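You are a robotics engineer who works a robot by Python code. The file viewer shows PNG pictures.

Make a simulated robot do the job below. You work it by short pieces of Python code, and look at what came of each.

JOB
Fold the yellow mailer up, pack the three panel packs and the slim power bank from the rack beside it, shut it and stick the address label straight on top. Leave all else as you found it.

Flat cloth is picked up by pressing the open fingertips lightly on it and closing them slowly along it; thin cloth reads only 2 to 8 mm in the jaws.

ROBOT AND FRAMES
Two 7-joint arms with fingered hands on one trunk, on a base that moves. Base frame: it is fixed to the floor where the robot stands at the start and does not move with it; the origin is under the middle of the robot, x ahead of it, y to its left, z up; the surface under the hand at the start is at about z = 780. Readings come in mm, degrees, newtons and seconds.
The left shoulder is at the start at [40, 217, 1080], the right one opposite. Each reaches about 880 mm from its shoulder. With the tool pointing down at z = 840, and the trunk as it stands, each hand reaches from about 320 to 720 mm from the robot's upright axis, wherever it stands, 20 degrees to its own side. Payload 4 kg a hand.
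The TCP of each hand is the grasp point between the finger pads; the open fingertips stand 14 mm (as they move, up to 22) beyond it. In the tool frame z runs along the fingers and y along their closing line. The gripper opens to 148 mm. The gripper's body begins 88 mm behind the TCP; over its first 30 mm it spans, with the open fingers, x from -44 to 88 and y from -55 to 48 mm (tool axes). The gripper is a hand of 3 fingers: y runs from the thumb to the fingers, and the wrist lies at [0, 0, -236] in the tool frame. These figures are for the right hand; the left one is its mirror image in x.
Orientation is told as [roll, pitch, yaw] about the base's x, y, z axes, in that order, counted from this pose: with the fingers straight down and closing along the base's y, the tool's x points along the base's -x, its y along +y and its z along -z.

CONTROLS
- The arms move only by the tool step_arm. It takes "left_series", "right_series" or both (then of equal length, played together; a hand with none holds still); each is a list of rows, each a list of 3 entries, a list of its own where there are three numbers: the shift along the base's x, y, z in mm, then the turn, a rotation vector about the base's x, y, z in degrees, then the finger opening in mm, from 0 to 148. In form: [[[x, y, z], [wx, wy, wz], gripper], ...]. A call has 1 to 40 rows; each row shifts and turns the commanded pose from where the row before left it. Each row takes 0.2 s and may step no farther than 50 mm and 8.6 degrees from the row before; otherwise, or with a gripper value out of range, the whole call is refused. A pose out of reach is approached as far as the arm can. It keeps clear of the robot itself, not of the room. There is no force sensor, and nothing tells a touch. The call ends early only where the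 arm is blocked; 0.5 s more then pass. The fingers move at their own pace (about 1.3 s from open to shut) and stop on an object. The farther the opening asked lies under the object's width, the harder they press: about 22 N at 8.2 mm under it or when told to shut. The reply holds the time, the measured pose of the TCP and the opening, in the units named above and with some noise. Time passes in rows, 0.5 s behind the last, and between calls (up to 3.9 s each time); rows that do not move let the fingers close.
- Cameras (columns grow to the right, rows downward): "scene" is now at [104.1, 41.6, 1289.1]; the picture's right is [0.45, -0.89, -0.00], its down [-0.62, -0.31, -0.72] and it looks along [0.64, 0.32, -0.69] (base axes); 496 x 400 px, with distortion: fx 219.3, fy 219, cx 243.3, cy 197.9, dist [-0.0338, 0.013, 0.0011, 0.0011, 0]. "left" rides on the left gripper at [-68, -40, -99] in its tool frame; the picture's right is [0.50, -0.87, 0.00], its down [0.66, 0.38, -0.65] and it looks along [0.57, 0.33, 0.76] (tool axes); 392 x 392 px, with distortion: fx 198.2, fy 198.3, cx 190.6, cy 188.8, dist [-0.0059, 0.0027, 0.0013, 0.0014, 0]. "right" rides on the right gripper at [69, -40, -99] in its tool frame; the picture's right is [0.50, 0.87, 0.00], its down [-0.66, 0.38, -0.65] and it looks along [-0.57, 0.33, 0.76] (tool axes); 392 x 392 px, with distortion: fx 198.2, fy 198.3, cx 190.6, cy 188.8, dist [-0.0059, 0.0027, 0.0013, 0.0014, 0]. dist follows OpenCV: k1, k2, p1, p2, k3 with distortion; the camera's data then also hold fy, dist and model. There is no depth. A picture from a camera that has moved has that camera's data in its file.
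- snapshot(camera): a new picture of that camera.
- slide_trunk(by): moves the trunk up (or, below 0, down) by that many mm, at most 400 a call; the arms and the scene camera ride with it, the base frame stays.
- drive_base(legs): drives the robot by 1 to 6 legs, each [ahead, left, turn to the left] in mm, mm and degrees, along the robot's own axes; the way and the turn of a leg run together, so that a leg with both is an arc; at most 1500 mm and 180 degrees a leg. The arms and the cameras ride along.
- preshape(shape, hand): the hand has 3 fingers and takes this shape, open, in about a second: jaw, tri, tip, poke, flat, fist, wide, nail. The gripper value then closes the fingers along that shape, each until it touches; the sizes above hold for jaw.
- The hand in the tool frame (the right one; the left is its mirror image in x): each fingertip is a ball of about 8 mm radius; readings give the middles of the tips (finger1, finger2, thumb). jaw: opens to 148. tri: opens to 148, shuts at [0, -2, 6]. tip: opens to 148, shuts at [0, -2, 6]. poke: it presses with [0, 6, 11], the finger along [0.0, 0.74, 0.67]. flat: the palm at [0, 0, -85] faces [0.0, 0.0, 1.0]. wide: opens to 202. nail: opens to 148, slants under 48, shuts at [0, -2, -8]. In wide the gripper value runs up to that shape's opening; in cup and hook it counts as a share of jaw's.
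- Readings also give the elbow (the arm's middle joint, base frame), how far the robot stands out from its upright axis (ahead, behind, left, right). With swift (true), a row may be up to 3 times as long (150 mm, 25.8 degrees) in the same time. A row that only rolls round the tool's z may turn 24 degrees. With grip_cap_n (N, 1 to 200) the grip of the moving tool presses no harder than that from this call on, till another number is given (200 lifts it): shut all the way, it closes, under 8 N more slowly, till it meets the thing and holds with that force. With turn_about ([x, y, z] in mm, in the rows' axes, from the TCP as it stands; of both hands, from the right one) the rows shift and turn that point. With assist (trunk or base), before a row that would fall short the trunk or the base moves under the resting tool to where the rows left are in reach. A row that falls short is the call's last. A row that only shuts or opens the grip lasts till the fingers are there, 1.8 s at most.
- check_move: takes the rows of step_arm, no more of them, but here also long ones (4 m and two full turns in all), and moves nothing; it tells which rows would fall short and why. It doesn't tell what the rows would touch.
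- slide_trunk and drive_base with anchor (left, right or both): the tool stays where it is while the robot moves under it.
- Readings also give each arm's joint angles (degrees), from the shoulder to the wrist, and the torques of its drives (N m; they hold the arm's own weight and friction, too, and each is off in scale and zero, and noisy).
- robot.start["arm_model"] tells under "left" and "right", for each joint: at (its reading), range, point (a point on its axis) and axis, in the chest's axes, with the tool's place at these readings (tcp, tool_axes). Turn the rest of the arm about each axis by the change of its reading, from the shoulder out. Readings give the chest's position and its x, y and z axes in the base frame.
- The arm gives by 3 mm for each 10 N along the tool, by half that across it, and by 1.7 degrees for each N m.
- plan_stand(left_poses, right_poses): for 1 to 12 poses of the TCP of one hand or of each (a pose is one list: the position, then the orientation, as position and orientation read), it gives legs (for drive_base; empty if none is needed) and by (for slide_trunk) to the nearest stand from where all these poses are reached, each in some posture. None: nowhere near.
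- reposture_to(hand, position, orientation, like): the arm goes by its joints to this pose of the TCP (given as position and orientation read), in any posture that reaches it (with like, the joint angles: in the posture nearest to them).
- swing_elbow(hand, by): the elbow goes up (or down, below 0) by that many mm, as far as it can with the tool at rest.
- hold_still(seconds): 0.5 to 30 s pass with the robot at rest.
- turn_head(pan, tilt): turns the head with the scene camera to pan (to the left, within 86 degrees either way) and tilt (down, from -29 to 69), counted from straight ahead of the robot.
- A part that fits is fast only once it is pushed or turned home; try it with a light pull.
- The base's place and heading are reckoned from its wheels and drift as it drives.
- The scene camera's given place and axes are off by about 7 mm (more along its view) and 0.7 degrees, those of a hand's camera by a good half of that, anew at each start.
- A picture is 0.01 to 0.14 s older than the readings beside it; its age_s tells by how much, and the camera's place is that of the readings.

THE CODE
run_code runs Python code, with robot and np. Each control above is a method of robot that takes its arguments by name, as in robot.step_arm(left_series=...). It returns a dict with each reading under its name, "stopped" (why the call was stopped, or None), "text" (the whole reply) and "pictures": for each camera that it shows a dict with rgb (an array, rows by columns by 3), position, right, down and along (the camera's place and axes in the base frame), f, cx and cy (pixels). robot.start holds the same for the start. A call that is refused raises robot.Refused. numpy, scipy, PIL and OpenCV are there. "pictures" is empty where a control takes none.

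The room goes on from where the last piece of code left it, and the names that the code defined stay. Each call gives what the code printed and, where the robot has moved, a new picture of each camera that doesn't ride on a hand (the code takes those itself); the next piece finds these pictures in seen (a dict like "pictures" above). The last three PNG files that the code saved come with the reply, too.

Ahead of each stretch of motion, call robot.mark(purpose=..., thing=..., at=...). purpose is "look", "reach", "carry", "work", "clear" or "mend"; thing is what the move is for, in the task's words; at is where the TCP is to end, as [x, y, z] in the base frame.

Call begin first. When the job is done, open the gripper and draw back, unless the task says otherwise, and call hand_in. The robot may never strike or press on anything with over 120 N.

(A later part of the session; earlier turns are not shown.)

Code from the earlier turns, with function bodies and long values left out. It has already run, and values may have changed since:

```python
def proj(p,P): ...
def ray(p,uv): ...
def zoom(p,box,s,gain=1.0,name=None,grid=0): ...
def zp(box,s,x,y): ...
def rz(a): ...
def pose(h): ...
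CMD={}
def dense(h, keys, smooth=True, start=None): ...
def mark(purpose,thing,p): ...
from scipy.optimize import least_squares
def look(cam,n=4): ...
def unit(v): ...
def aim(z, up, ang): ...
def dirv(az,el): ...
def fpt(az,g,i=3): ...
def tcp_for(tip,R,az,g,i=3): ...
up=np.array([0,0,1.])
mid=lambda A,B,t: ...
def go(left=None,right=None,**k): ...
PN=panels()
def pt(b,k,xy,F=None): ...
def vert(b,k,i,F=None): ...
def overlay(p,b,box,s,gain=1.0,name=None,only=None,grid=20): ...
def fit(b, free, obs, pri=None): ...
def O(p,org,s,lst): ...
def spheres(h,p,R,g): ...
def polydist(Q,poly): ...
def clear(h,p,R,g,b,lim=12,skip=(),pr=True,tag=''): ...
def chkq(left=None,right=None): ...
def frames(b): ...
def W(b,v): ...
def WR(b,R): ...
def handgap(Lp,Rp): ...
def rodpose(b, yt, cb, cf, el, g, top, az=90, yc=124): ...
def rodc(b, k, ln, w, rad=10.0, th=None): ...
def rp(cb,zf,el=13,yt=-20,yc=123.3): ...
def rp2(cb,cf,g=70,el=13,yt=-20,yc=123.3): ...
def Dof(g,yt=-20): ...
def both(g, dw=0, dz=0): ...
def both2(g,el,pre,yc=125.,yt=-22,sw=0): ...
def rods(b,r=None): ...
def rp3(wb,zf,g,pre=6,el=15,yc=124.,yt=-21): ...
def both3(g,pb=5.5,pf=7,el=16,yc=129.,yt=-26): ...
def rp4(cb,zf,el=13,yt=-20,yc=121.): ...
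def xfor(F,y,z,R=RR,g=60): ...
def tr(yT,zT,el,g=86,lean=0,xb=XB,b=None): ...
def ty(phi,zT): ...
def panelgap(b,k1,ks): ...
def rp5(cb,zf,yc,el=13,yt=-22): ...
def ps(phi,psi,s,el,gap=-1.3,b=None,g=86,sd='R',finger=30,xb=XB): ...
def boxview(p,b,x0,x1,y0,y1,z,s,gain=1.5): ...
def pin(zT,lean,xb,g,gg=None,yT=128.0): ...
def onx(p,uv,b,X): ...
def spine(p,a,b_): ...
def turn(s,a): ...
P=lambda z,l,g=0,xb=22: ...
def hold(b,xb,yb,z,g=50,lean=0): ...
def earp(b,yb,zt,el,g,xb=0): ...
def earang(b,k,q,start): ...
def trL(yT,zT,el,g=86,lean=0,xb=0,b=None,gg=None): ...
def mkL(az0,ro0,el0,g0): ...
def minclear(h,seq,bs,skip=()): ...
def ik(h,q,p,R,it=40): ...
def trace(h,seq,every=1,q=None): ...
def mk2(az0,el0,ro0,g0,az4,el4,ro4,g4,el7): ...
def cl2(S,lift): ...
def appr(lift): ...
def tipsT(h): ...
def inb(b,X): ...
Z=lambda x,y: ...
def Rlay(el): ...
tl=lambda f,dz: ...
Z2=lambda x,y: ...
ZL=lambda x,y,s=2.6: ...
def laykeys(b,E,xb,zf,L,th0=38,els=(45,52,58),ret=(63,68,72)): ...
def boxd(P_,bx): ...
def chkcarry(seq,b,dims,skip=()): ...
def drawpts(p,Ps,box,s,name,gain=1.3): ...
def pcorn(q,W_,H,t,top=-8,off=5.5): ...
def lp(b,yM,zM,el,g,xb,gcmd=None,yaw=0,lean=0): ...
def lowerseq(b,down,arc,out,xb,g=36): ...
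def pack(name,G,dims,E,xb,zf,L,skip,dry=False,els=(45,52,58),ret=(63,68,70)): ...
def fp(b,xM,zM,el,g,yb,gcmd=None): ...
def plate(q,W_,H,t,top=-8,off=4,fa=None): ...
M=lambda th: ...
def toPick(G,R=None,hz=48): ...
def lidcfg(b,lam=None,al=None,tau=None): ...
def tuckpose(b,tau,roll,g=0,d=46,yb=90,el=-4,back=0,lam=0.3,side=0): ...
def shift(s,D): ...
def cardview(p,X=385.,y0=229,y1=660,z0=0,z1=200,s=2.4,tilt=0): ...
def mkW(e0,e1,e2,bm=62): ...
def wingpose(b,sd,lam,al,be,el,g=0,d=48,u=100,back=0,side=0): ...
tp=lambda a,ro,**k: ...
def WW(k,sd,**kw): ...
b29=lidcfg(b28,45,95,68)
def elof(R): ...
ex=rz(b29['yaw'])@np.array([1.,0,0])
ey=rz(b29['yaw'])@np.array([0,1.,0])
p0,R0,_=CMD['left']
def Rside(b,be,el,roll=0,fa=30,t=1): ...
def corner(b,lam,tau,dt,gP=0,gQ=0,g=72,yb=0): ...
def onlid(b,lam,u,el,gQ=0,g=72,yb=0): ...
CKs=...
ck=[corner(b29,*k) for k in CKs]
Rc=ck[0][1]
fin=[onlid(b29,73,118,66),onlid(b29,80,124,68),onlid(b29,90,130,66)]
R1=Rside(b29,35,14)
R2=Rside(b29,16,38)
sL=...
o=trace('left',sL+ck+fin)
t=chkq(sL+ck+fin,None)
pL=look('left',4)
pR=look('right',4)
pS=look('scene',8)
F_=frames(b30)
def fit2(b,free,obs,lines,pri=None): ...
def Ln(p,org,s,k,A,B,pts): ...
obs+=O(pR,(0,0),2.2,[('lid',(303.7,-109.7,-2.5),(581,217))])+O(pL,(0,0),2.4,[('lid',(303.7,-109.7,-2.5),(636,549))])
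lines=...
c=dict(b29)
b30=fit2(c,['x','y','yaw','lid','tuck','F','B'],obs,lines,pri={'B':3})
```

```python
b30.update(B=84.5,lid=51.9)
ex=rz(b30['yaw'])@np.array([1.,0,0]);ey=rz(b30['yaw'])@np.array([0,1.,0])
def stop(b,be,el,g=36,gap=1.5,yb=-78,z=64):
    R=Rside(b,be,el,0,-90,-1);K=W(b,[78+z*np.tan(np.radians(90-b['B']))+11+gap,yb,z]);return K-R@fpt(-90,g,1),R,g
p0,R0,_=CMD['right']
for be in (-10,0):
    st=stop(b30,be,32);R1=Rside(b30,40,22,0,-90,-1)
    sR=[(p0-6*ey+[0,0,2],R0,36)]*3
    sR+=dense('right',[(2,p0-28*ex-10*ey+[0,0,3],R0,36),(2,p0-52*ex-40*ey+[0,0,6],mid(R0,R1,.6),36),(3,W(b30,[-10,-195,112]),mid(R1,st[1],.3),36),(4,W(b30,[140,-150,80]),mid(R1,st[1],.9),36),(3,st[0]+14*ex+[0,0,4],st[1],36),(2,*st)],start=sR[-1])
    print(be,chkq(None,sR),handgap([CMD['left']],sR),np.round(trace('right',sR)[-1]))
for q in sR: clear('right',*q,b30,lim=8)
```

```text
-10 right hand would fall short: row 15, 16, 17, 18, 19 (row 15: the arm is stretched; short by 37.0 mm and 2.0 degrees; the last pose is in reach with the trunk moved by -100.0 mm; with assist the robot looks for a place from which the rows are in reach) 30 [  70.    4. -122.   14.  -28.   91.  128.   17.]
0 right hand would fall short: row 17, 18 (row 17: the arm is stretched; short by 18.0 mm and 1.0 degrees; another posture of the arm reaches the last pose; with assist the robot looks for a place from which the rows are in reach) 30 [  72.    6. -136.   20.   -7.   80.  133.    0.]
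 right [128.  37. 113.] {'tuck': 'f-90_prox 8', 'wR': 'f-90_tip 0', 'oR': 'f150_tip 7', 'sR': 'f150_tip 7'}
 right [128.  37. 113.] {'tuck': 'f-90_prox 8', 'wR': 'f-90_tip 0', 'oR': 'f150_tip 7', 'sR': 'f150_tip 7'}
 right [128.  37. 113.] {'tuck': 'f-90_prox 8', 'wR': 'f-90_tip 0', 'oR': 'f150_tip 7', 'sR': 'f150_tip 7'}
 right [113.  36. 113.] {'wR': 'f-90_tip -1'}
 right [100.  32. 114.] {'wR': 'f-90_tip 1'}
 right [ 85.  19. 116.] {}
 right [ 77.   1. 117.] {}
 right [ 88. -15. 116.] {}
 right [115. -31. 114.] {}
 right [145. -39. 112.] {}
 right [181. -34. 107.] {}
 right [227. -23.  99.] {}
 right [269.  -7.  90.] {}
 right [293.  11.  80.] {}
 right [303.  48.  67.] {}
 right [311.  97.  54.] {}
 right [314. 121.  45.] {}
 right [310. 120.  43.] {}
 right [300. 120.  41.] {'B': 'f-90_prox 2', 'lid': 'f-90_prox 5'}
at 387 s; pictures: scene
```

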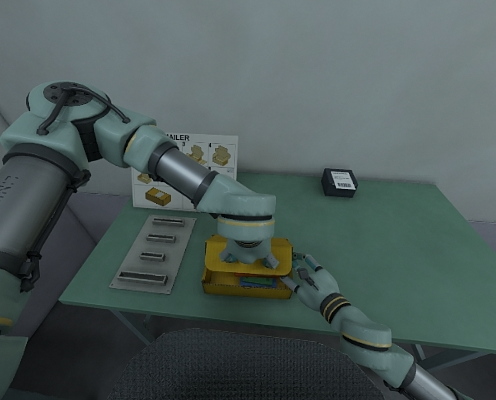

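```python
def gapto(h,q,b,ks):
    C,rad,nm=spheres(h,*q);F=frames(b);best=(99,'','')
    for k in ks:
        Rk,t=F[k];d=polydist((C-t)@Rk,PN[k][3])-rad;i=d.argmin();best=min(best,(float(d[i]),k,nm[i]))
    return best
def stop(b,be,el,g,yb,z,gap=1.):
    R=Rside(b,be,el,0,-90,-1)
    for xb in np.arange(170,80,-.5):
        q=(W(b,[xb,yb,z]),R,g);d=gapto('right',q,b,['B','lid','oR','sR','wR'])
        if d[0]<gap: return q,d,xb
for be,el,g,yb,z in [(0,40,12,-70,36),(5,38,12,-66,34),(0,48,12,-66,32),(8,40,12,-60,32)]:
    st,d,xb=stop(b30,be,el,g,yb,z);R1=Rside(b30,40,24,0,-90,-1)
    sR=[(p0-7*ey+[0,0,2],R0,36)]*3
    sR+=dense('right',[(2,p0-28*ex-9*ey+[0,0,3],R0,36),(2,p0-52*ex-40*ey+[0,0,6],mid(R0,R1,.6),36),(3,W(b30,[-10,-190,108]),mid(R1,st[1],.3),30),(4,W(b30,[xb-6,-160,70]),mid(R1,st[1],.9),18),(3,st[0]+9*ex+[0,0,4],st[1],g),(2,*st)],start=sR[-1])
    print((be,el),d,xb,clear('right',*st,b30,lim=10,pr=False),chkq(None,sR)[:100],minclear('right',sR[6:-2],[b30]*30),np.round(trace('right',sR)[-1]))
```

```text
(0, 40) (0.6698966033241511, 'B', 'f-90_prox') 140.0 {'B': 'f-90_prox 1', 'eBR': 'f-90_prox 2', 'lid': 'f-90_prox 3', 'wR': 'f-90_prox 3', 'oR': 'f-90_prox 9'} every row is in reach (6.0, 'B f-90_prox') [ 65.  17. -81.  39. 148. -74.  19.   0.]
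(5, 38) (0.782871260974094, 'B', 'f-90_prox') 142.5 {'B': 'f-90_prox 1', 'eBR': 'f-90_prox 1', 'lid': 'f-90_prox 3', 'wR': 'f-90_prox 4', 'oR': 'f-90_prox 8'} every row is in reach (5.0, 'B f-90_prox') [ 63.  20. -81.  45. 146. -66.  21.   0.]
(0, 48) (0.6531369980833901, 'B', 'f-90_prox') 140.0 {'B': 'f-90_prox 1', 'eBR': 'f-90_prox 6', 'lid': 'f-90_prox 2', 'wR': 'f-90_prox 4'} every row is in reach (5.0, 'B f-90_prox') [ 66.  17. -80.  45. 135. -72.  30.   0.]
(8, 40) (0.9317101474848517, 'lid', 'f-90_prox') 144.5 {'B': 'f-90_prox 1', 'eBR': 'f-90_prox 5', 'lid': 'f-90_prox 1', 'wR': 'f-90_prox 2', 'oR': 'f-90_prox 9', 'table': 'f150_mid 9'} every row is in reach (6.0, 'B f-90_prox') [ 63.  21. -81.  50. 139. -60.  27.   0.]
at 387 s; pictures: scene
```

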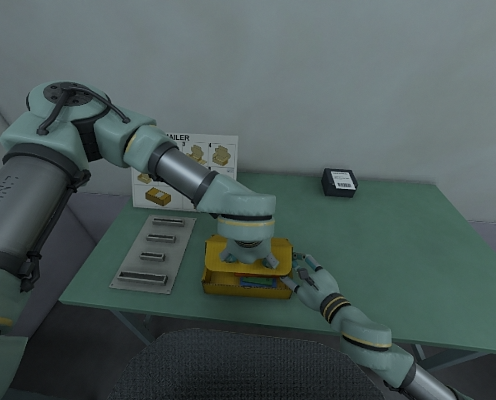

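```python
st,d,xb=stop(b30,0,45,12,-62,31,gap=2.);print(d,xb,clear('right',*st,b30,lim=12,pr=False))
sR=[(p0-7*ey+[0,0,2],R0,36)]*3
sR+=dense('right',[(2,p0-28*ex-9*ey+[0,0,3],R0,36),(2,p0-52*ex-40*ey+[0,0,6],mid(R0,R1,.6),36),(3,W(b30,[-10,-190,108]),mid(R1,st[1],.3),30),(4,W(b30,[xb-2,-165,72]),mid(R1,st[1],.9),18),(3,st[0]+11*ex+[0,0,4],st[1],12)],start=sR[-1])
t=chkq(None,sR+[st]);print(t,minclear('right',sR[6:],[b30]*30));assert 'every' in t
mark('reach','yellow mailer',st[0]);r=go(None,sR)
pL=look('left',4);pR=look('right',4);pS=look('scene',8)
overlay(pL,b30,(0,0,392,392),2.4,1.2,'l.png',only=['tuck','lid'],grid=40);overlay(pR,b30,(0,0,392,392),2.2,1.2,'r.png',only=['lid','wR','oR','B'],grid=40);overlay(pS,b30,(170,160,330,320),5,1.3,'s.png');
```

```text
(1.8880692375063486, 'B', 'f-90_prox') 141.0 {'B': 'f-90_prox 2', 'eBR': 'f-90_prox 6', 'lid': 'f-90_prox 4', 'wR': 'f-90_prox 5', 'table': 'f150_tip 9'}
every row is in reach (12.0, 'B f-90_prox')
t 392.9 stopped: None
left at [ 98.  151.4 189. ] err [-0.6  1.8  0.5] rot err [-0.1  0.   0.2] gap 72.1 
   tips [[-38.2, 22.0, 5.2], [37.6, 22.2, 6.1], [-0.7, -42.4, 5.6]] 
   q [103.8, 13.7, -108.9, 127.7, -138.5, 93.2, 86.8] tau [16.71, 1.0, 6.39, -0.39, -0.43, -0.05, 0.07] elbow [ 70.8 410.1 505.9]
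right at [302.7  99.9  35. ] err [ 0.6  0.  -0. ] rot err [-0.1 -0.  -0. ] gap 12.4 
   tips [[12.1, 7.2, 6.1], [-12.8, 6.5, 5.5], [0.5, -13.8, 5.9]] 
   q [80.3, 11.7, -130.7, 39.3, -21.6, 62.4, 149.6] tau [19.73, 0.32, 3.0, -2.23, 0.69, 0.15, 0.06] elbow [  71.  -134.1  347.4]
at 393 s; pictures: scene, l.png, r.png, s.png
```

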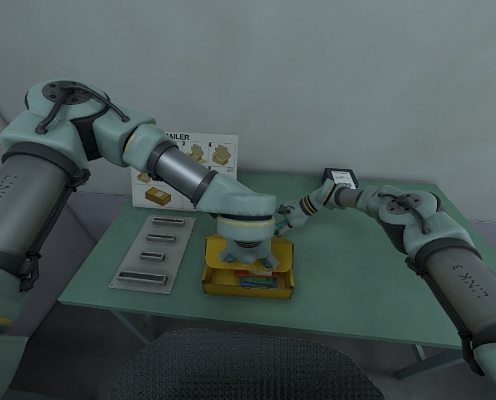

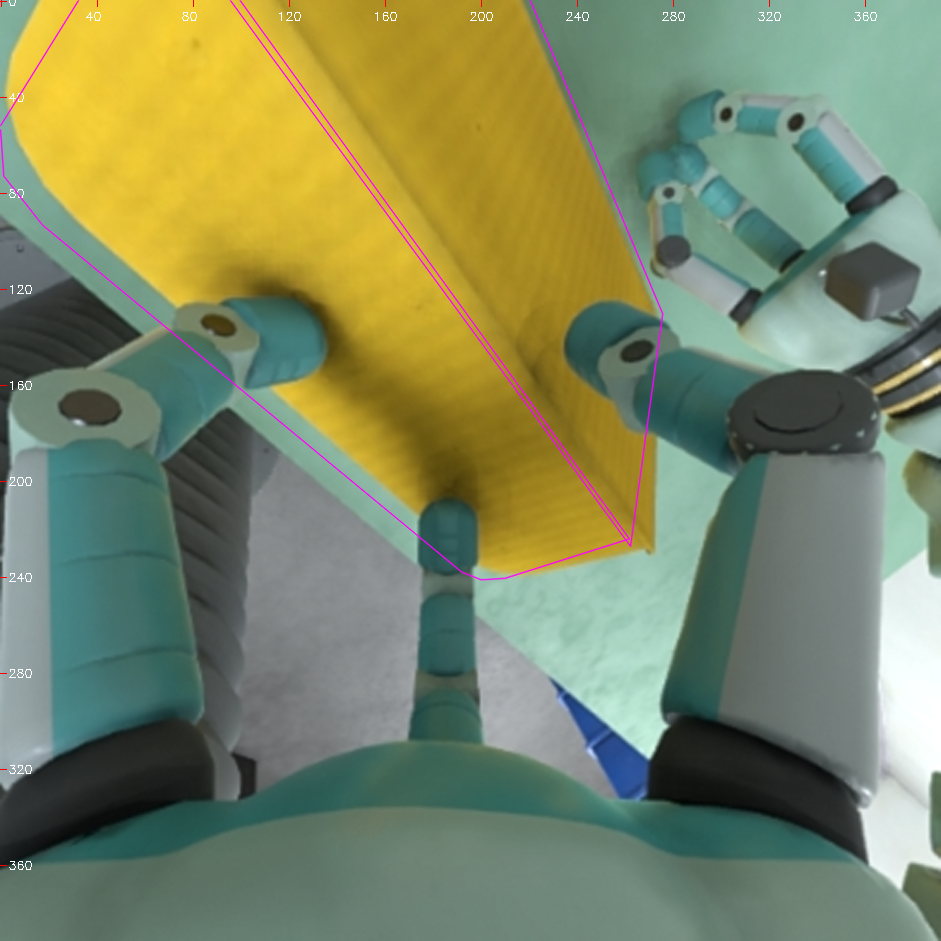

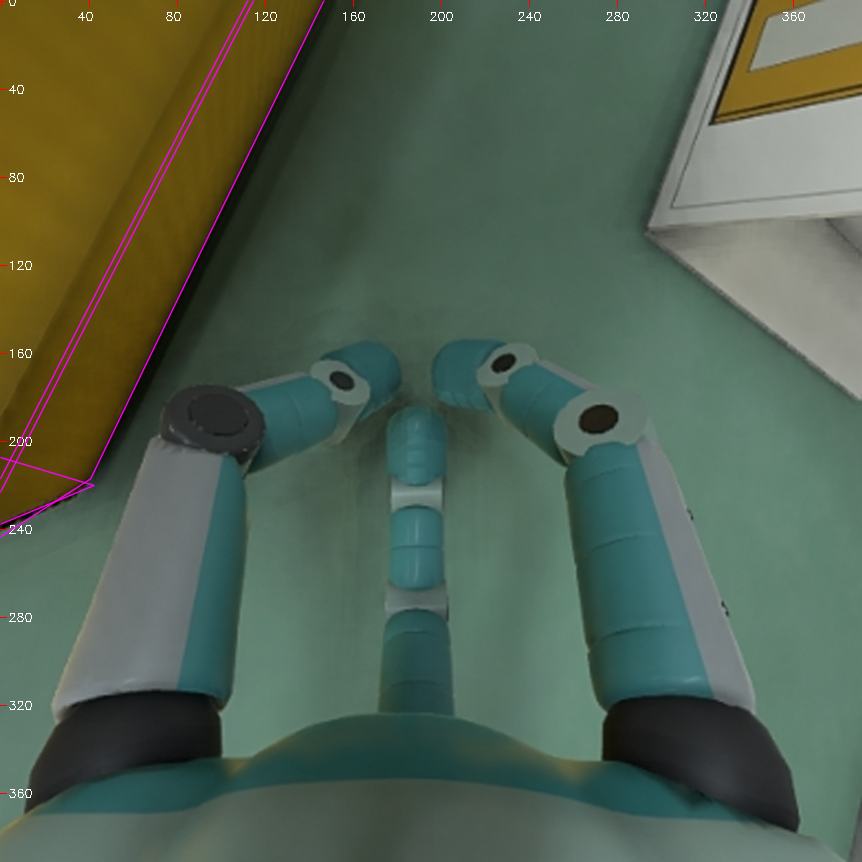

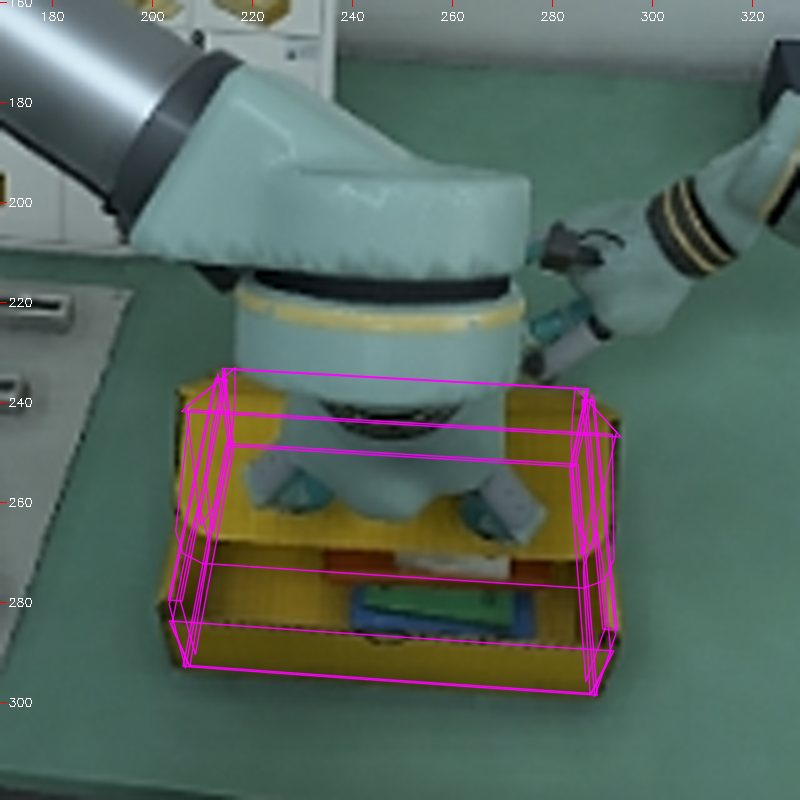

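```python
CKs=[(44,74,55,0,6),(45,84,55,0,3),(46,94,55,0,1),(48,104,54,0,0),(52,108,53,0,0),(57,108,51,0,0)]
ck=[corner(b30,*k,yb=-6) for k in CKs];ck=dense('left',[(2,*ck[0])])+ck[1:]
sR=dense('right',[(2,*st)])
t=chkq(ck,sR);print(t);assert 'every' in t
mark('work','yellow mailer',ck[-1][0]);r=go(ck,sR,grip_cap_n=40)
pL=look('left',4);pR=look('right',4);pS=look('scene',8);c=lidcfg(b30,56,92,102)
overlay(pL,c,(0,0,392,392),2.4,1.2,'l.png',only=['tuck','lid','F'],grid=40);overlay(pR,c,(0,0,392,392),2.2,1.2,'r.png',only=['lid','wR','oR','B'],grid=40);overlay(pS,c,(170,190,330,320),6,1.3,'s.png');
```

```text
every row is in reach
t 395.0 stopped: None
left at [ 99.  151.2 129.3] err [0.7 2.3 0.9] rot err [-0.2  0.2  0.2] gap 73.0 
   tips [[-37.6, 22.8, 5.5], [38.0, 23.3, 5.6], [-0.9, -45.5, 7.8]] 
   q [103.1, 2.2, -125.7, 129.9, -157.6, 94.6, 111.9] tau [15.68, 0.53, 4.41, -0.24, -0.44, 0.04, 0.2] elbow [ 76.  340.8 492.6]
right at [291.1  99.8  34. ] err [0.  0.3 3. ] rot err [-0.1 -0.   0.1] gap 12.4 
   tips [[12.1, 7.2, 6.1], [-12.8, 6.5, 5.5], [0.5, -13.8, 5.9]] 
   q [81.0, 13.8, -130.5, 45.4, -21.0, 57.5, 151.1] tau [19.0, -0.56, 3.42, -2.36, 0.69, 0.37, 0.04] elbow [  73.  -148.4  355.2]
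at 395 s; pictures: scene, l.png, r.png, s.png
```

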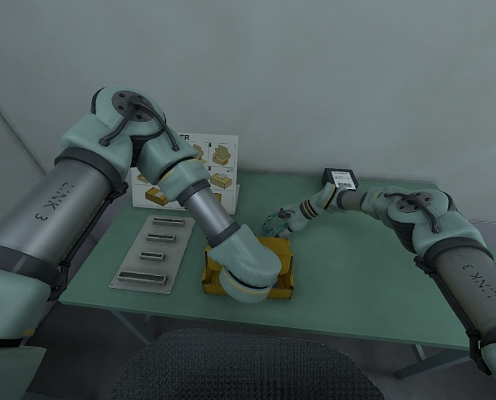

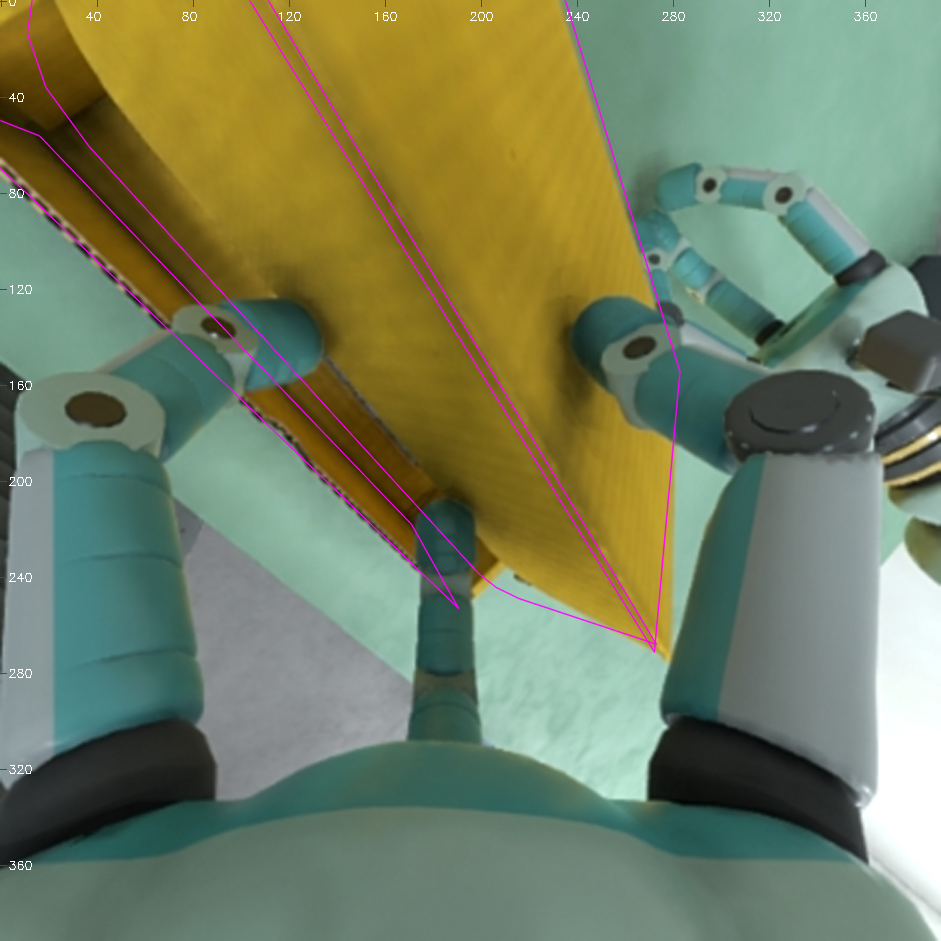

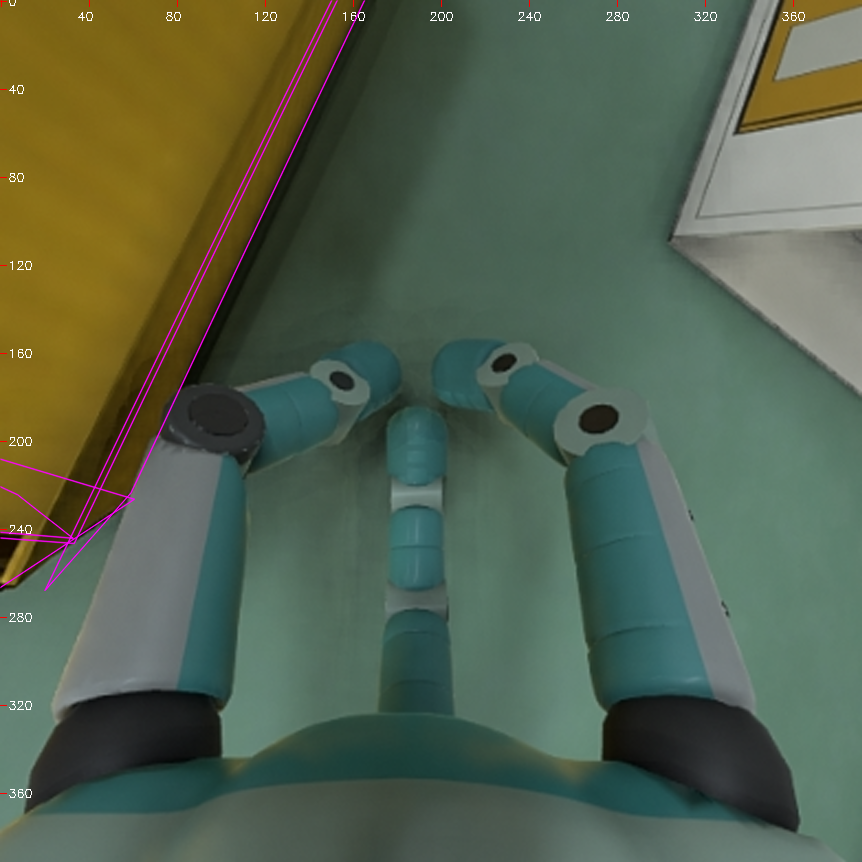

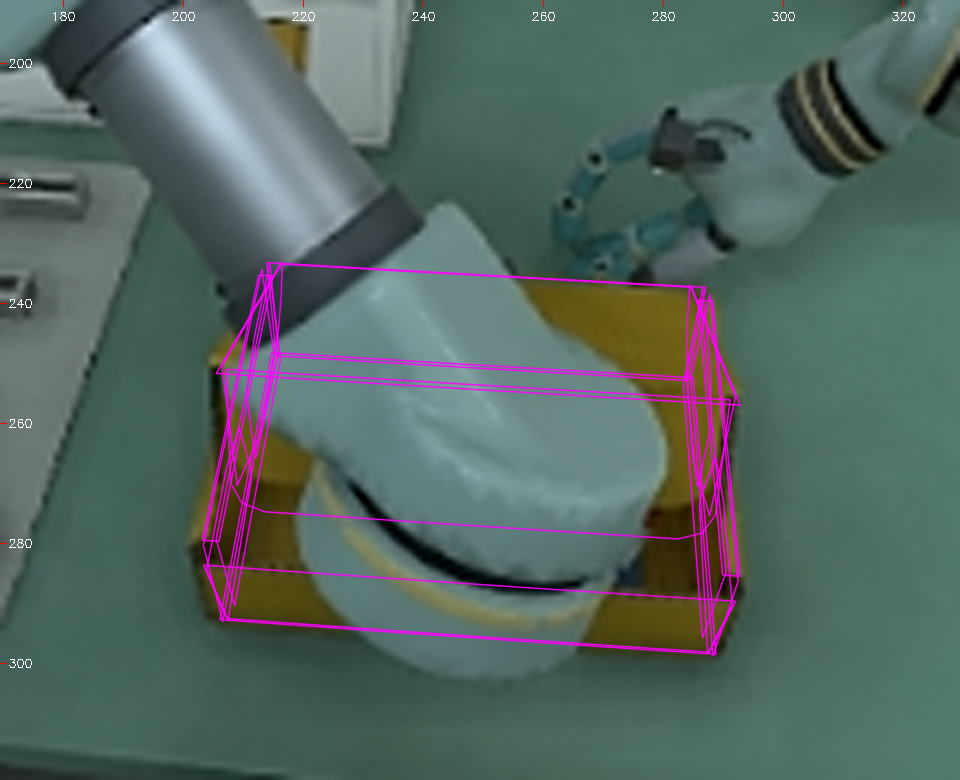

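```python
def uQ(q,c): 
    Rl_,tl_=frames(c)['lid'];return round(((q[0]+q[1]@fpt(-90,72)-tl_)@Rl_)[0]-151.7)
CK2=[(62,104,47,0,0),(66,101,43,0,0),(69,99,38,0,0)]
ck2=[corner(b30,*k,yb=-6) for k in CK2];print([(uQ(q,lidcfg(b30,k[0])),elof(q[1])) for q,k in zip(ck2,CK2)])
FN=[(72,108,70),(76,116,77),(81,124,81),(86,130,83),(90,133,84),(92,134,84)]
fin=[onlid(b30,*k,yb=-6) for k in FN]
for q,l in zip(ck2+fin,[k[0] for k in CK2+FN]): print(l,np.round(inb(b30,q[0]+q[1]@fpt(150,72))),clear('left',*q,lidcfg(b30,l,92,92),lim=12,pr=False,skip=('tuck',)))
t=chkq(ck2+fin,None);print(t,handgap(ck2+fin,[CMD['right']]));assert 'every' in t
mark('work','yellow mailer',fin[-1][0]);r=go(ck2+fin[:2],None)
pL=look('left',4);pS=look('scene',8);c=lidcfg(b30,75,92,90)
overlay(pL,c,(0,0,392,392),2.4,1.2,'l.png',only=['tuck','lid','F'],grid=40);overlay(pS,c,(170,190,330,320),6,1.3,'s.png');
```

```text
[(115, 58), (113, 60), (109, 64)]
62 [-70.  32. 103.] {'lid': 'f-90_tip -1'}
66 [-73.  32.  98.] {'lid': 'f-90_tip -1'}
69 [-74.  32.  95.] {'lid': 'f-90_tip -1'}
72 [-78.  32.  96.] {'F': 'f150_tip 11', 'lid': 'f-90_tip -1'}
76 [-91.  32.  98.] {'lid': 'f-90_tip -1'}
81 [-102.   32.   94.] {'lid': 'f-90_tip -1'}
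86 [-111.   32.   86.] {'lid': 'f-90_tip -1'}
90 [-115.   32.   78.] {'lid': 'f-90_tip -1'}
92 [-116.   32.   74.] {'lid': 'f-90_tip -1'}
every row is in reach 105
t 396.8 stopped: None
left at [ 78.8 151.  111.3] err [1.2 2.8 2.4] rot err [-0.1 -0.3  0.2] gap 72.4 
   tips [[-38.3, 20.5, 5.3], [37.6, 21.3, 6.1], [0.1, -46.1, 6.3]] 
   q [99.2, 9.9, -118.5, 121.6, -133.0, 80.6, 95.8] tau [15.2, 0.2, 5.96, 0.88, 0.27, -0.17, 0.05] elbow [ 78.5 388.  472.3]
right at [291.3 100.2  33.7] err [0.3 0.7 2.7] rot err [-0.1 -0.   0. ] gap 12.4 
   tips [[12.1, 7.2, 6.1], [-12.8, 6.5, 5.5], [0.5, -13.8, 5.9]] 
   q [81.0, 13.8, -130.5, 45.5, -20.9, 57.3, 151.1] tau [18.95, -0.22, 2.87, -2.31, 0.58, 0.3, 0.04] elbow [  70.8 -146.4  355.7]
at 397 s; pictures: scene, l.png, s.png
```

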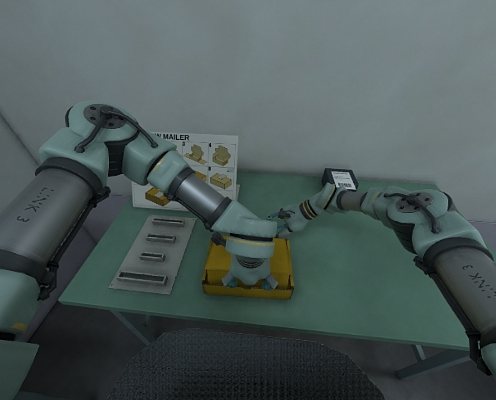

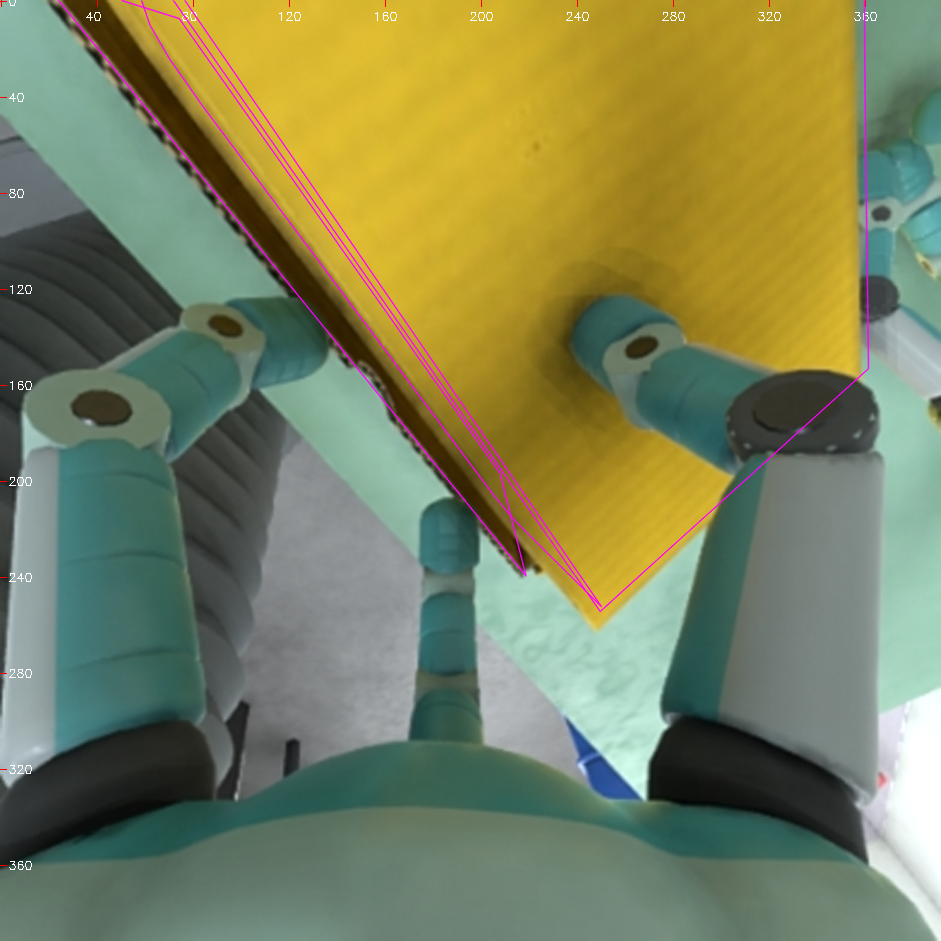

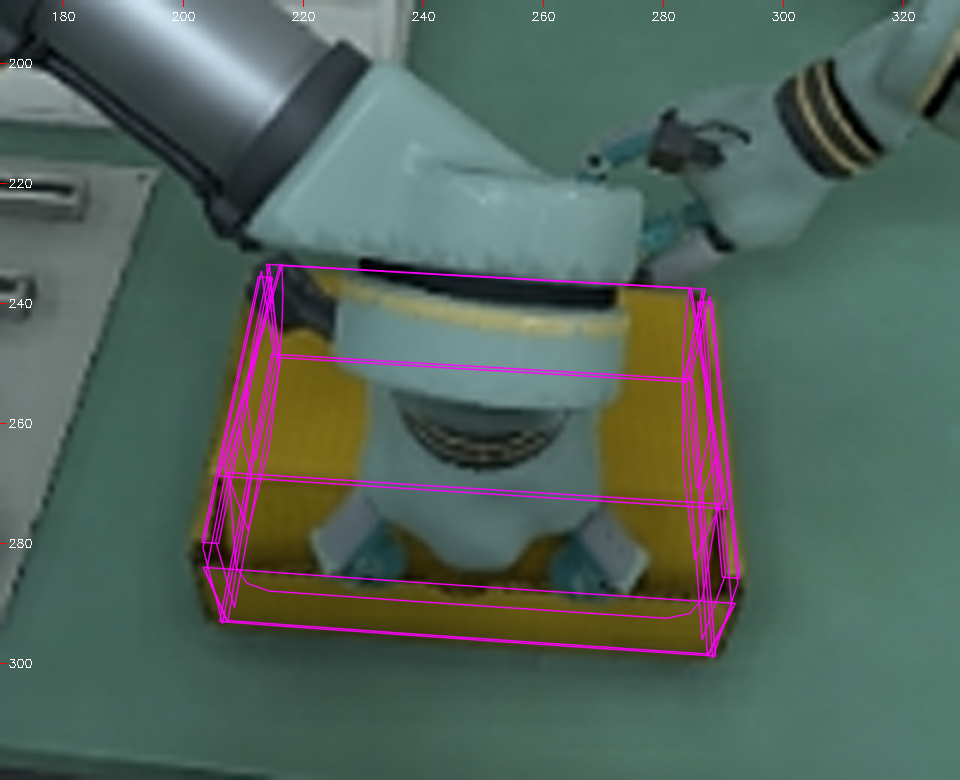

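```python
s=fin[2:]+[onlid(b30,93.5,134,84,yb=-6)]*2
r=go(s,None)
print('Q',np.round(inb(b30,tipsT('left')[2]),1))
pL=look('left',4);pR=look('right',4);pS=look('scene',8);c=lidcfg(b30,90,92,90)
overlay(pL,c,(0,0,392,392),2.4,1.2,'l.png',only=['lid','F'],grid=40);overlay(pR,c,(0,0,392,392),2.2,1.2,'r.png',only=['lid','oR','B'],grid=40);zoom(pS,(170,190,330,320),6,1.3,'s.png');
```

```text
t 398.4 stopped: None
left at [ 54.  148.1  83. ] err [0.6 0.8 4.7] rot err [-0.1 -0.6  0.4] gap 71.4 
   tips [[-38.3, 20.5, 5.3], [37.6, 21.3, 6.1], [0.0, -41.8, 4.9]] 
   q [95.4, 9.8, -119.0, 119.5, -128.7, 77.5, 94.1] tau [14.95, -0.67, 3.9, 0.55, 0.0, -0.05, 0.14] elbow [ 81.  388.4 450.2]
right at [291.  100.3  33.8] err [-0.   0.8  2.8] rot err [-0.1 -0.   0.1] gap 12.4 
   tips [[12.1, 7.2, 6.1], [-12.8, 6.5, 5.5], [0.5, -13.8, 5.9]] 
   q [80.9, 13.7, -130.5, 45.2, -21.0, 57.5, 151.0] tau [19.36, -0.07, 3.38, -2.01, 0.61, 0.32, -0.01] elbow [  72.  -144.   353.2]
Q [-52.1  -5.   83. ]
at 398 s; pictures: scene, l.png, r.png, s.png
```

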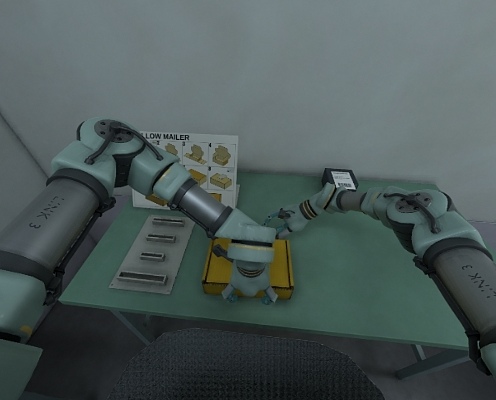

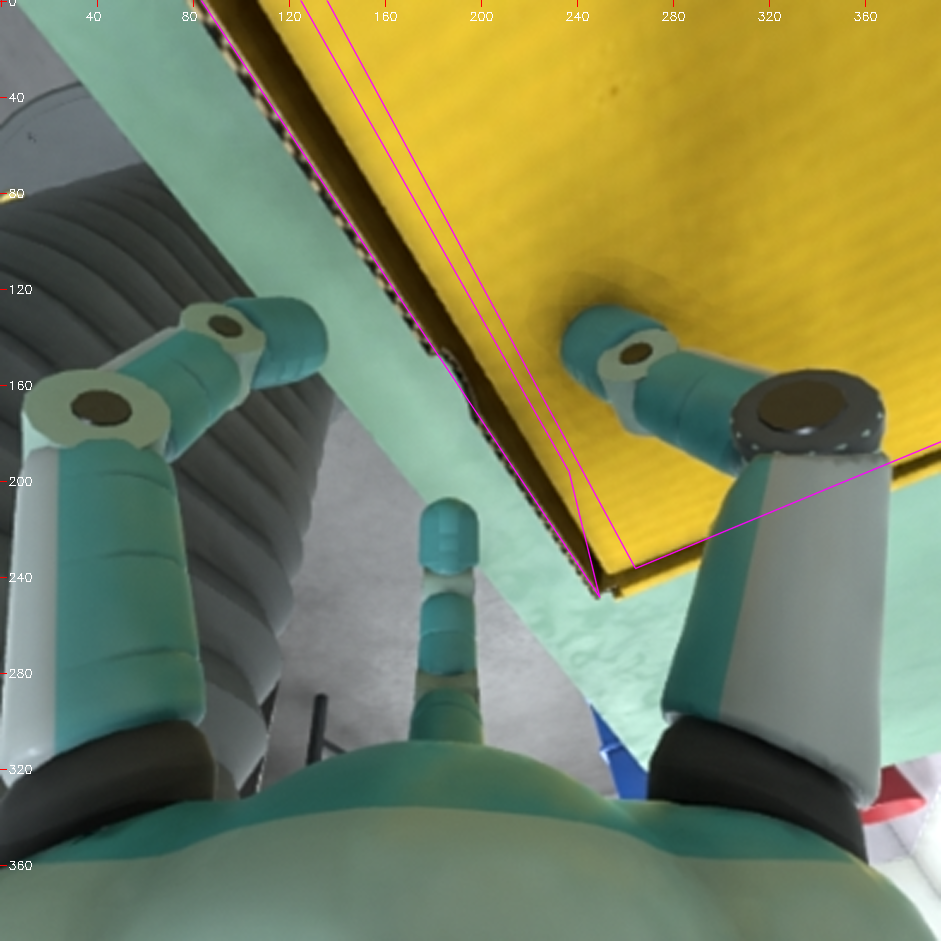

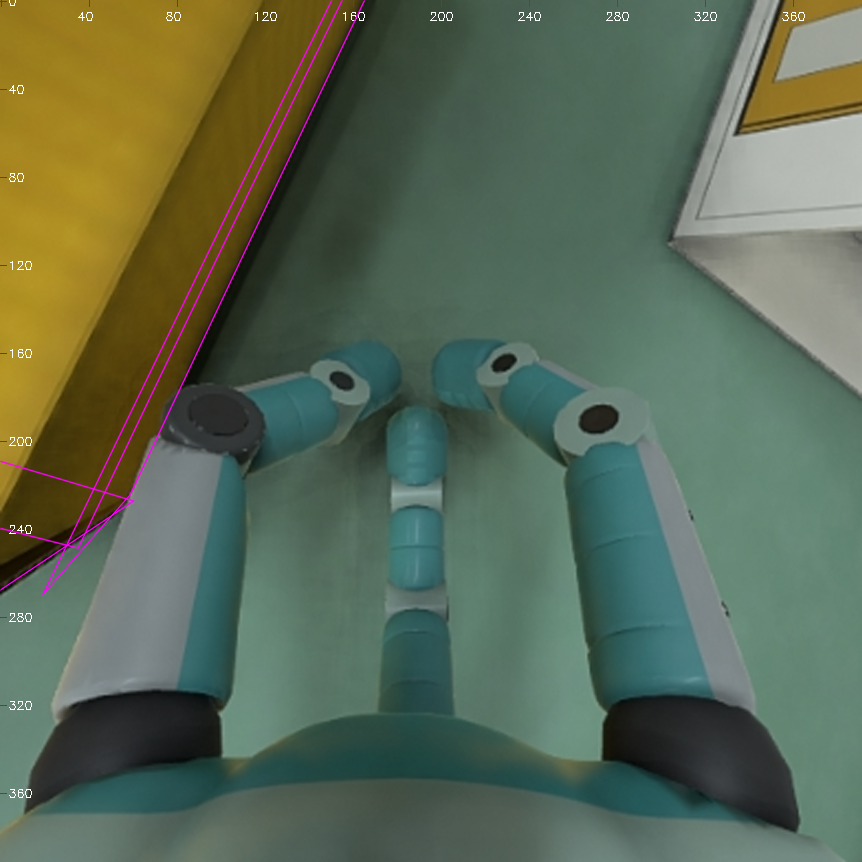

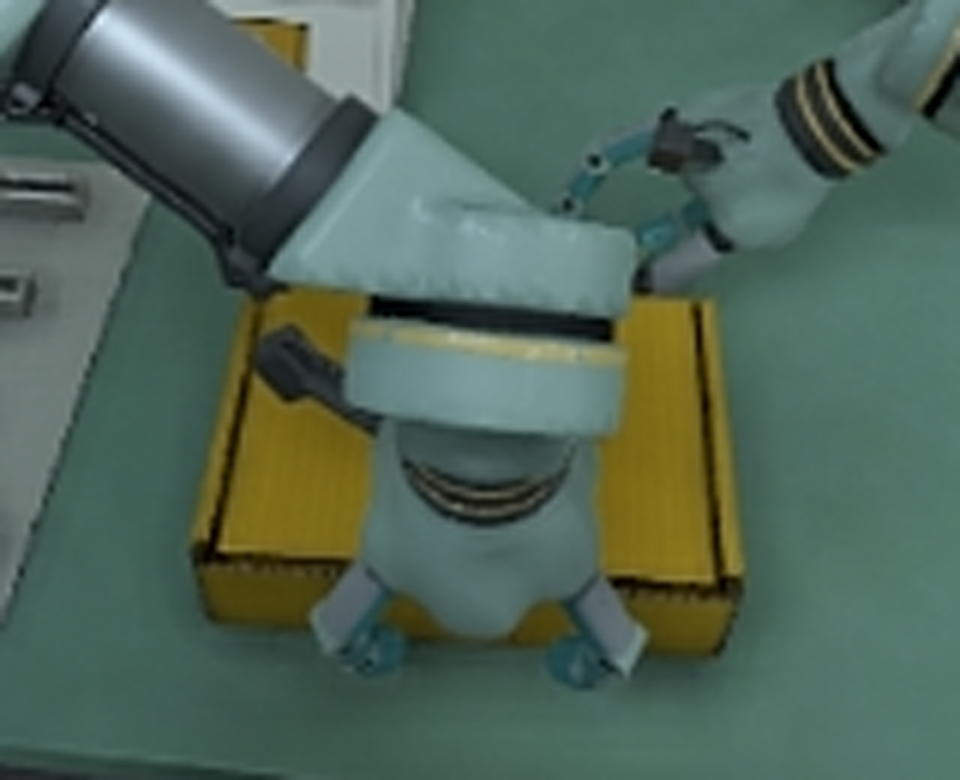

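```python
def front(b,xP,zP,el,yb=-40,g=72):
    R=WR(b,aim(dirv(0,el),np.cos(np.radians(el))*up+np.sin(np.radians(el))*np.array([1.,0,0]),-90));return W(b,[xP,yb,zP])-R@(fpt(30,g)+fpt(150,g))/2,R,g
p0,R0,g0=CMD['left']
s=dense('left',[(2,p0+[0,0,14],R0,72),(4,*front(b30,-102,66,56,-30))])
print(chkq(s+[front(b30,-83,66,56,-30)],None),np.round(inb(b30,s[-1][0]+s[-1][1]@fpt(-90,72))))
mark('reach','yellow mailer',s[-1][0]);r=go(s,None)
pL=look('left',4);pR=look('right',4);pS=look('scene',8);b31=dict(b30);b31.update(B=90.5,lid=89.5,wL=90,wR=90,tuck=90)
overlay(pL,b31,(0,0,392,392),2.4,1.2,'l.png',only=['lid','F'],grid=40);overlay(pR,b31,(0,0,392,392),2.2,1.2,'r.png',only=['lid','oR','B'],grid=40);zoom(pS,(170,190,330,320),6,1.3,'s.png');
```

```text
every row is in reach [-47. -30. 103.]
t 400.4 stopped: None
left at [ 61.9 125.8  83.6] err [-0.1  2.2  0.3] rot err [-0.1 -0.   0. ] gap 71.4 
   tips [[-38.3, 20.5, 5.3], [37.6, 21.3, 6.1], [0.3, -44.1, 5.5]] 
   q [96.9, -7.4, -130.2, 128.1, -163.5, 99.5, 119.6] tau [15.53, 0.42, 4.72, 0.6, -0.41, 0.24, 0.14] elbow [ 74.8 281.6 452.9]
right at [292.   99.3  30.9] err [ 0.9 -0.2 -0.1] rot err [ 0.  -0.1  0.1] gap 12.4 
   tips [[12.1, 7.2, 6.1], [-12.8, 6.5, 5.5], [0.5, -13.8, 5.9]] 
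   q [80.9, 13.7, -130.5, 45.3, -21.0, 57.5, 151.1] tau [19.02, -0.16, 3.55, -1.94, 0.61, 0.26, -0.04] elbow [  70.  -145.2  354.6]
at 400 s; pictures: scene, l.png, r.png, s.png
```

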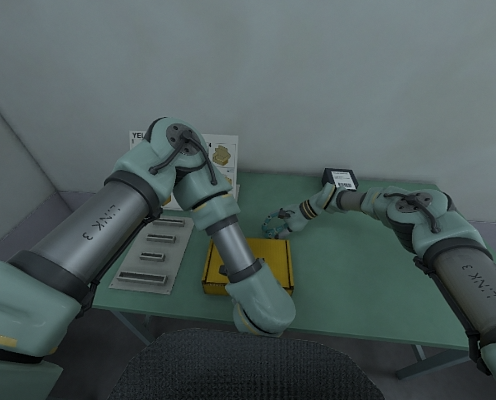

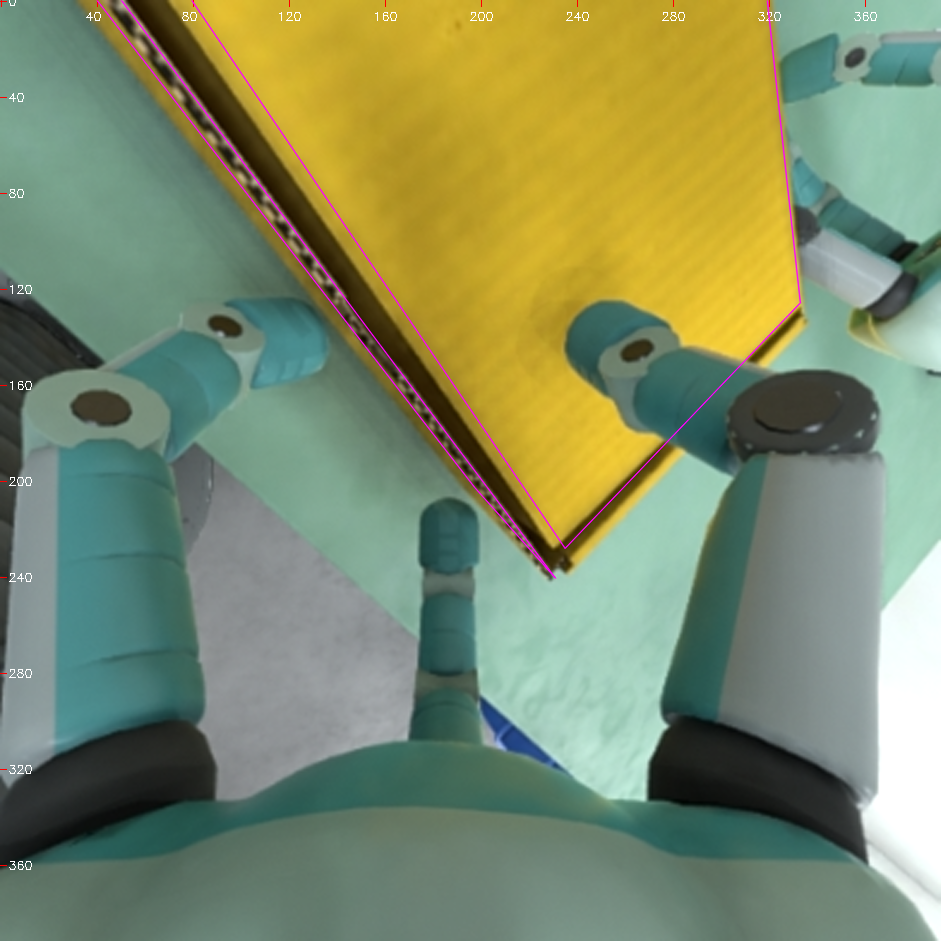

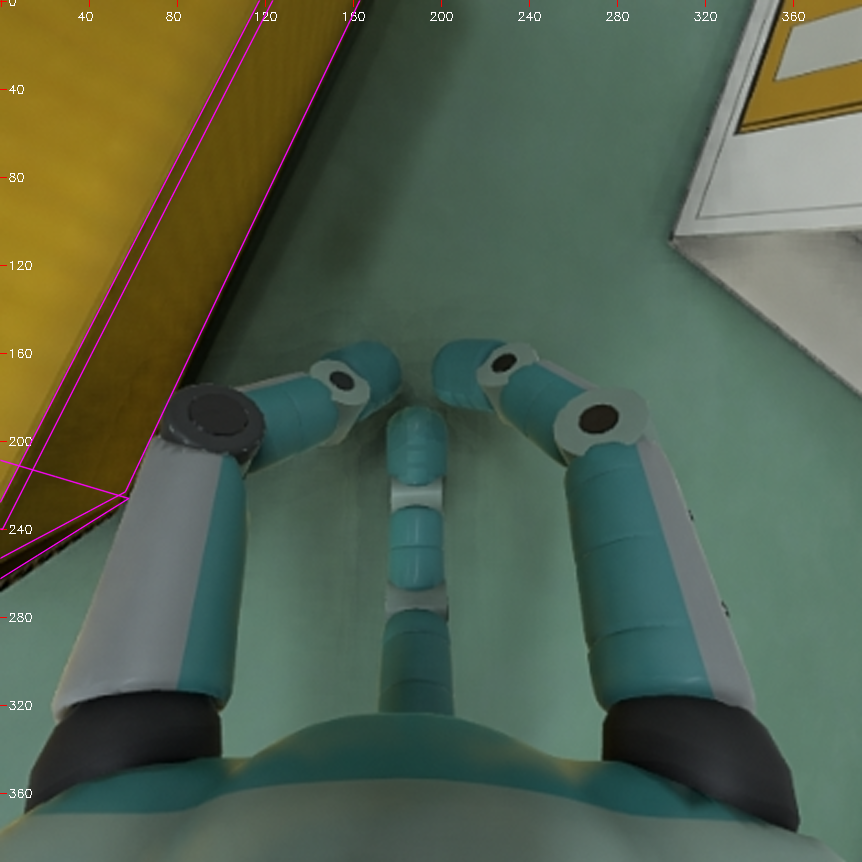

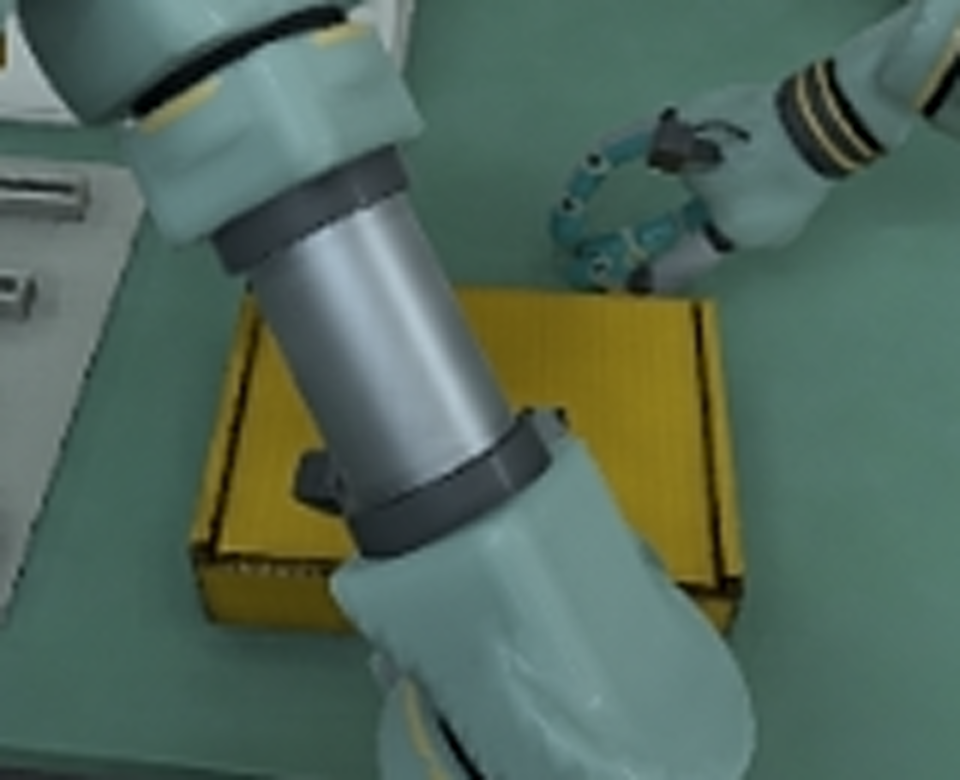

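```python
st2,d,xb=stop(b31,0,45,12,-62,31,gap=0.);print(d,xb)
sL=dense('left',[(2,*front(b30,-94,66,56,-30)),(3,*front(b30,-82,66,56,-30)),(2,*front(b30,-82,66,56,-30))]);sR=dense('right',[(2,*st2),(5,*st2)])
print(chkq(sL,sR));mark('work','yellow mailer',sL[-1][0]);r=go(sL,sR)
pL1=look('left',4);overlay(pL1,b31,(0,0,392,392),2.2,1.2,'r.png',only=['lid','F'],grid=40)
sL=dense('left',[(3,*front(b30,-106,70,58,-26))]);sR=dense('right',[(3,st2[0]+12*ex+[0,0,4],st2[1],12)])
mark('clear','yellow mailer',sL[-1][0]);r=go(sL,sR)
pL=look('left',4);pS=look('scene',8)
overlay(pL,b31,(0,0,392,392),2.4,1.2,'l.png',only=['lid','F'],grid=40);zoom(pS,(170,190,330,320),6,1.3,'s.png');
```

```text
(-0.3341191933281298, 'B', 'f-90_prox') 132.5
every row is in reach
t 402.5 stopped: None
left at [ 81.1 126.3  82.9] err [-0.9  2.  -0.4] rot err [-0.1  0.3 -0.1] gap 72.8 
   tips [[-38.9, 22.7, 5.4], [38.2, 24.5, 5.6], [0.3, -44.1, 5.5]] 
   q [97.7, -5.4, -130.2, 125.8, -161.7, 95.4, 117.6] tau [19.01, 1.92, 5.29, -1.42, -1.02, 0.58, 0.16] elbow [ 78.9 293.8 456.4]
right at [282.4  98.6  33.4] err [-0.1 -0.6  2.4] rot err [ 0.1 -0.1  0.2] gap 11.0 
   tips [[12.1, 7.2, 6.1], [-12.8, 6.5, 5.5], [0.1, -12.7, 6.3]] 
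   q [81.9, 15.1, -130.6, 49.2, -20.7, 55.0, 152.0] tau [17.5, -1.72, 3.5, -0.62, 0.68, 1.19, 0.1] elbow [  72.3 -156.1  356.6]
t 403.8 stopped: None
left at [ 59.1 127.5  87.3] err [ 0.7 -0.   0.5] rot err [ 0.1 -0.  -0.1] gap 72.3 
   tips [[-37.3, 22.2, 5.7], [37.8, 22.4, 6.6], [0.3, -44.1, 5.5]] 
   q [97.7, -6.0, -129.1, 129.1, -161.1, 97.8, 118.9] tau [15.46, 0.55, 5.11, 1.03, -0.38, 0.25, 0.12] elbow [ 74.5 289.3 462.7]
right at [294.1  99.1  36.8] err [-0.5 -0.5  1.8] rot err [-0.1  0.   0.1] gap 10.9 
   tips [[12.1, 7.2, 6.1], [-12.8, 6.5, 5.5], [-0.5, -15.0, 5.7]] 
   q [81.4, 13.4, -130.6, 44.4, -21.2, 58.7, 151.1] tau [18.68, -0.03, 3.82, -2.39, 0.64, 0.19, 0.0] elbow [  70.7 -142.5  353.7]
at 404 s; pictures: scene, r.png, l.png, s.png
```

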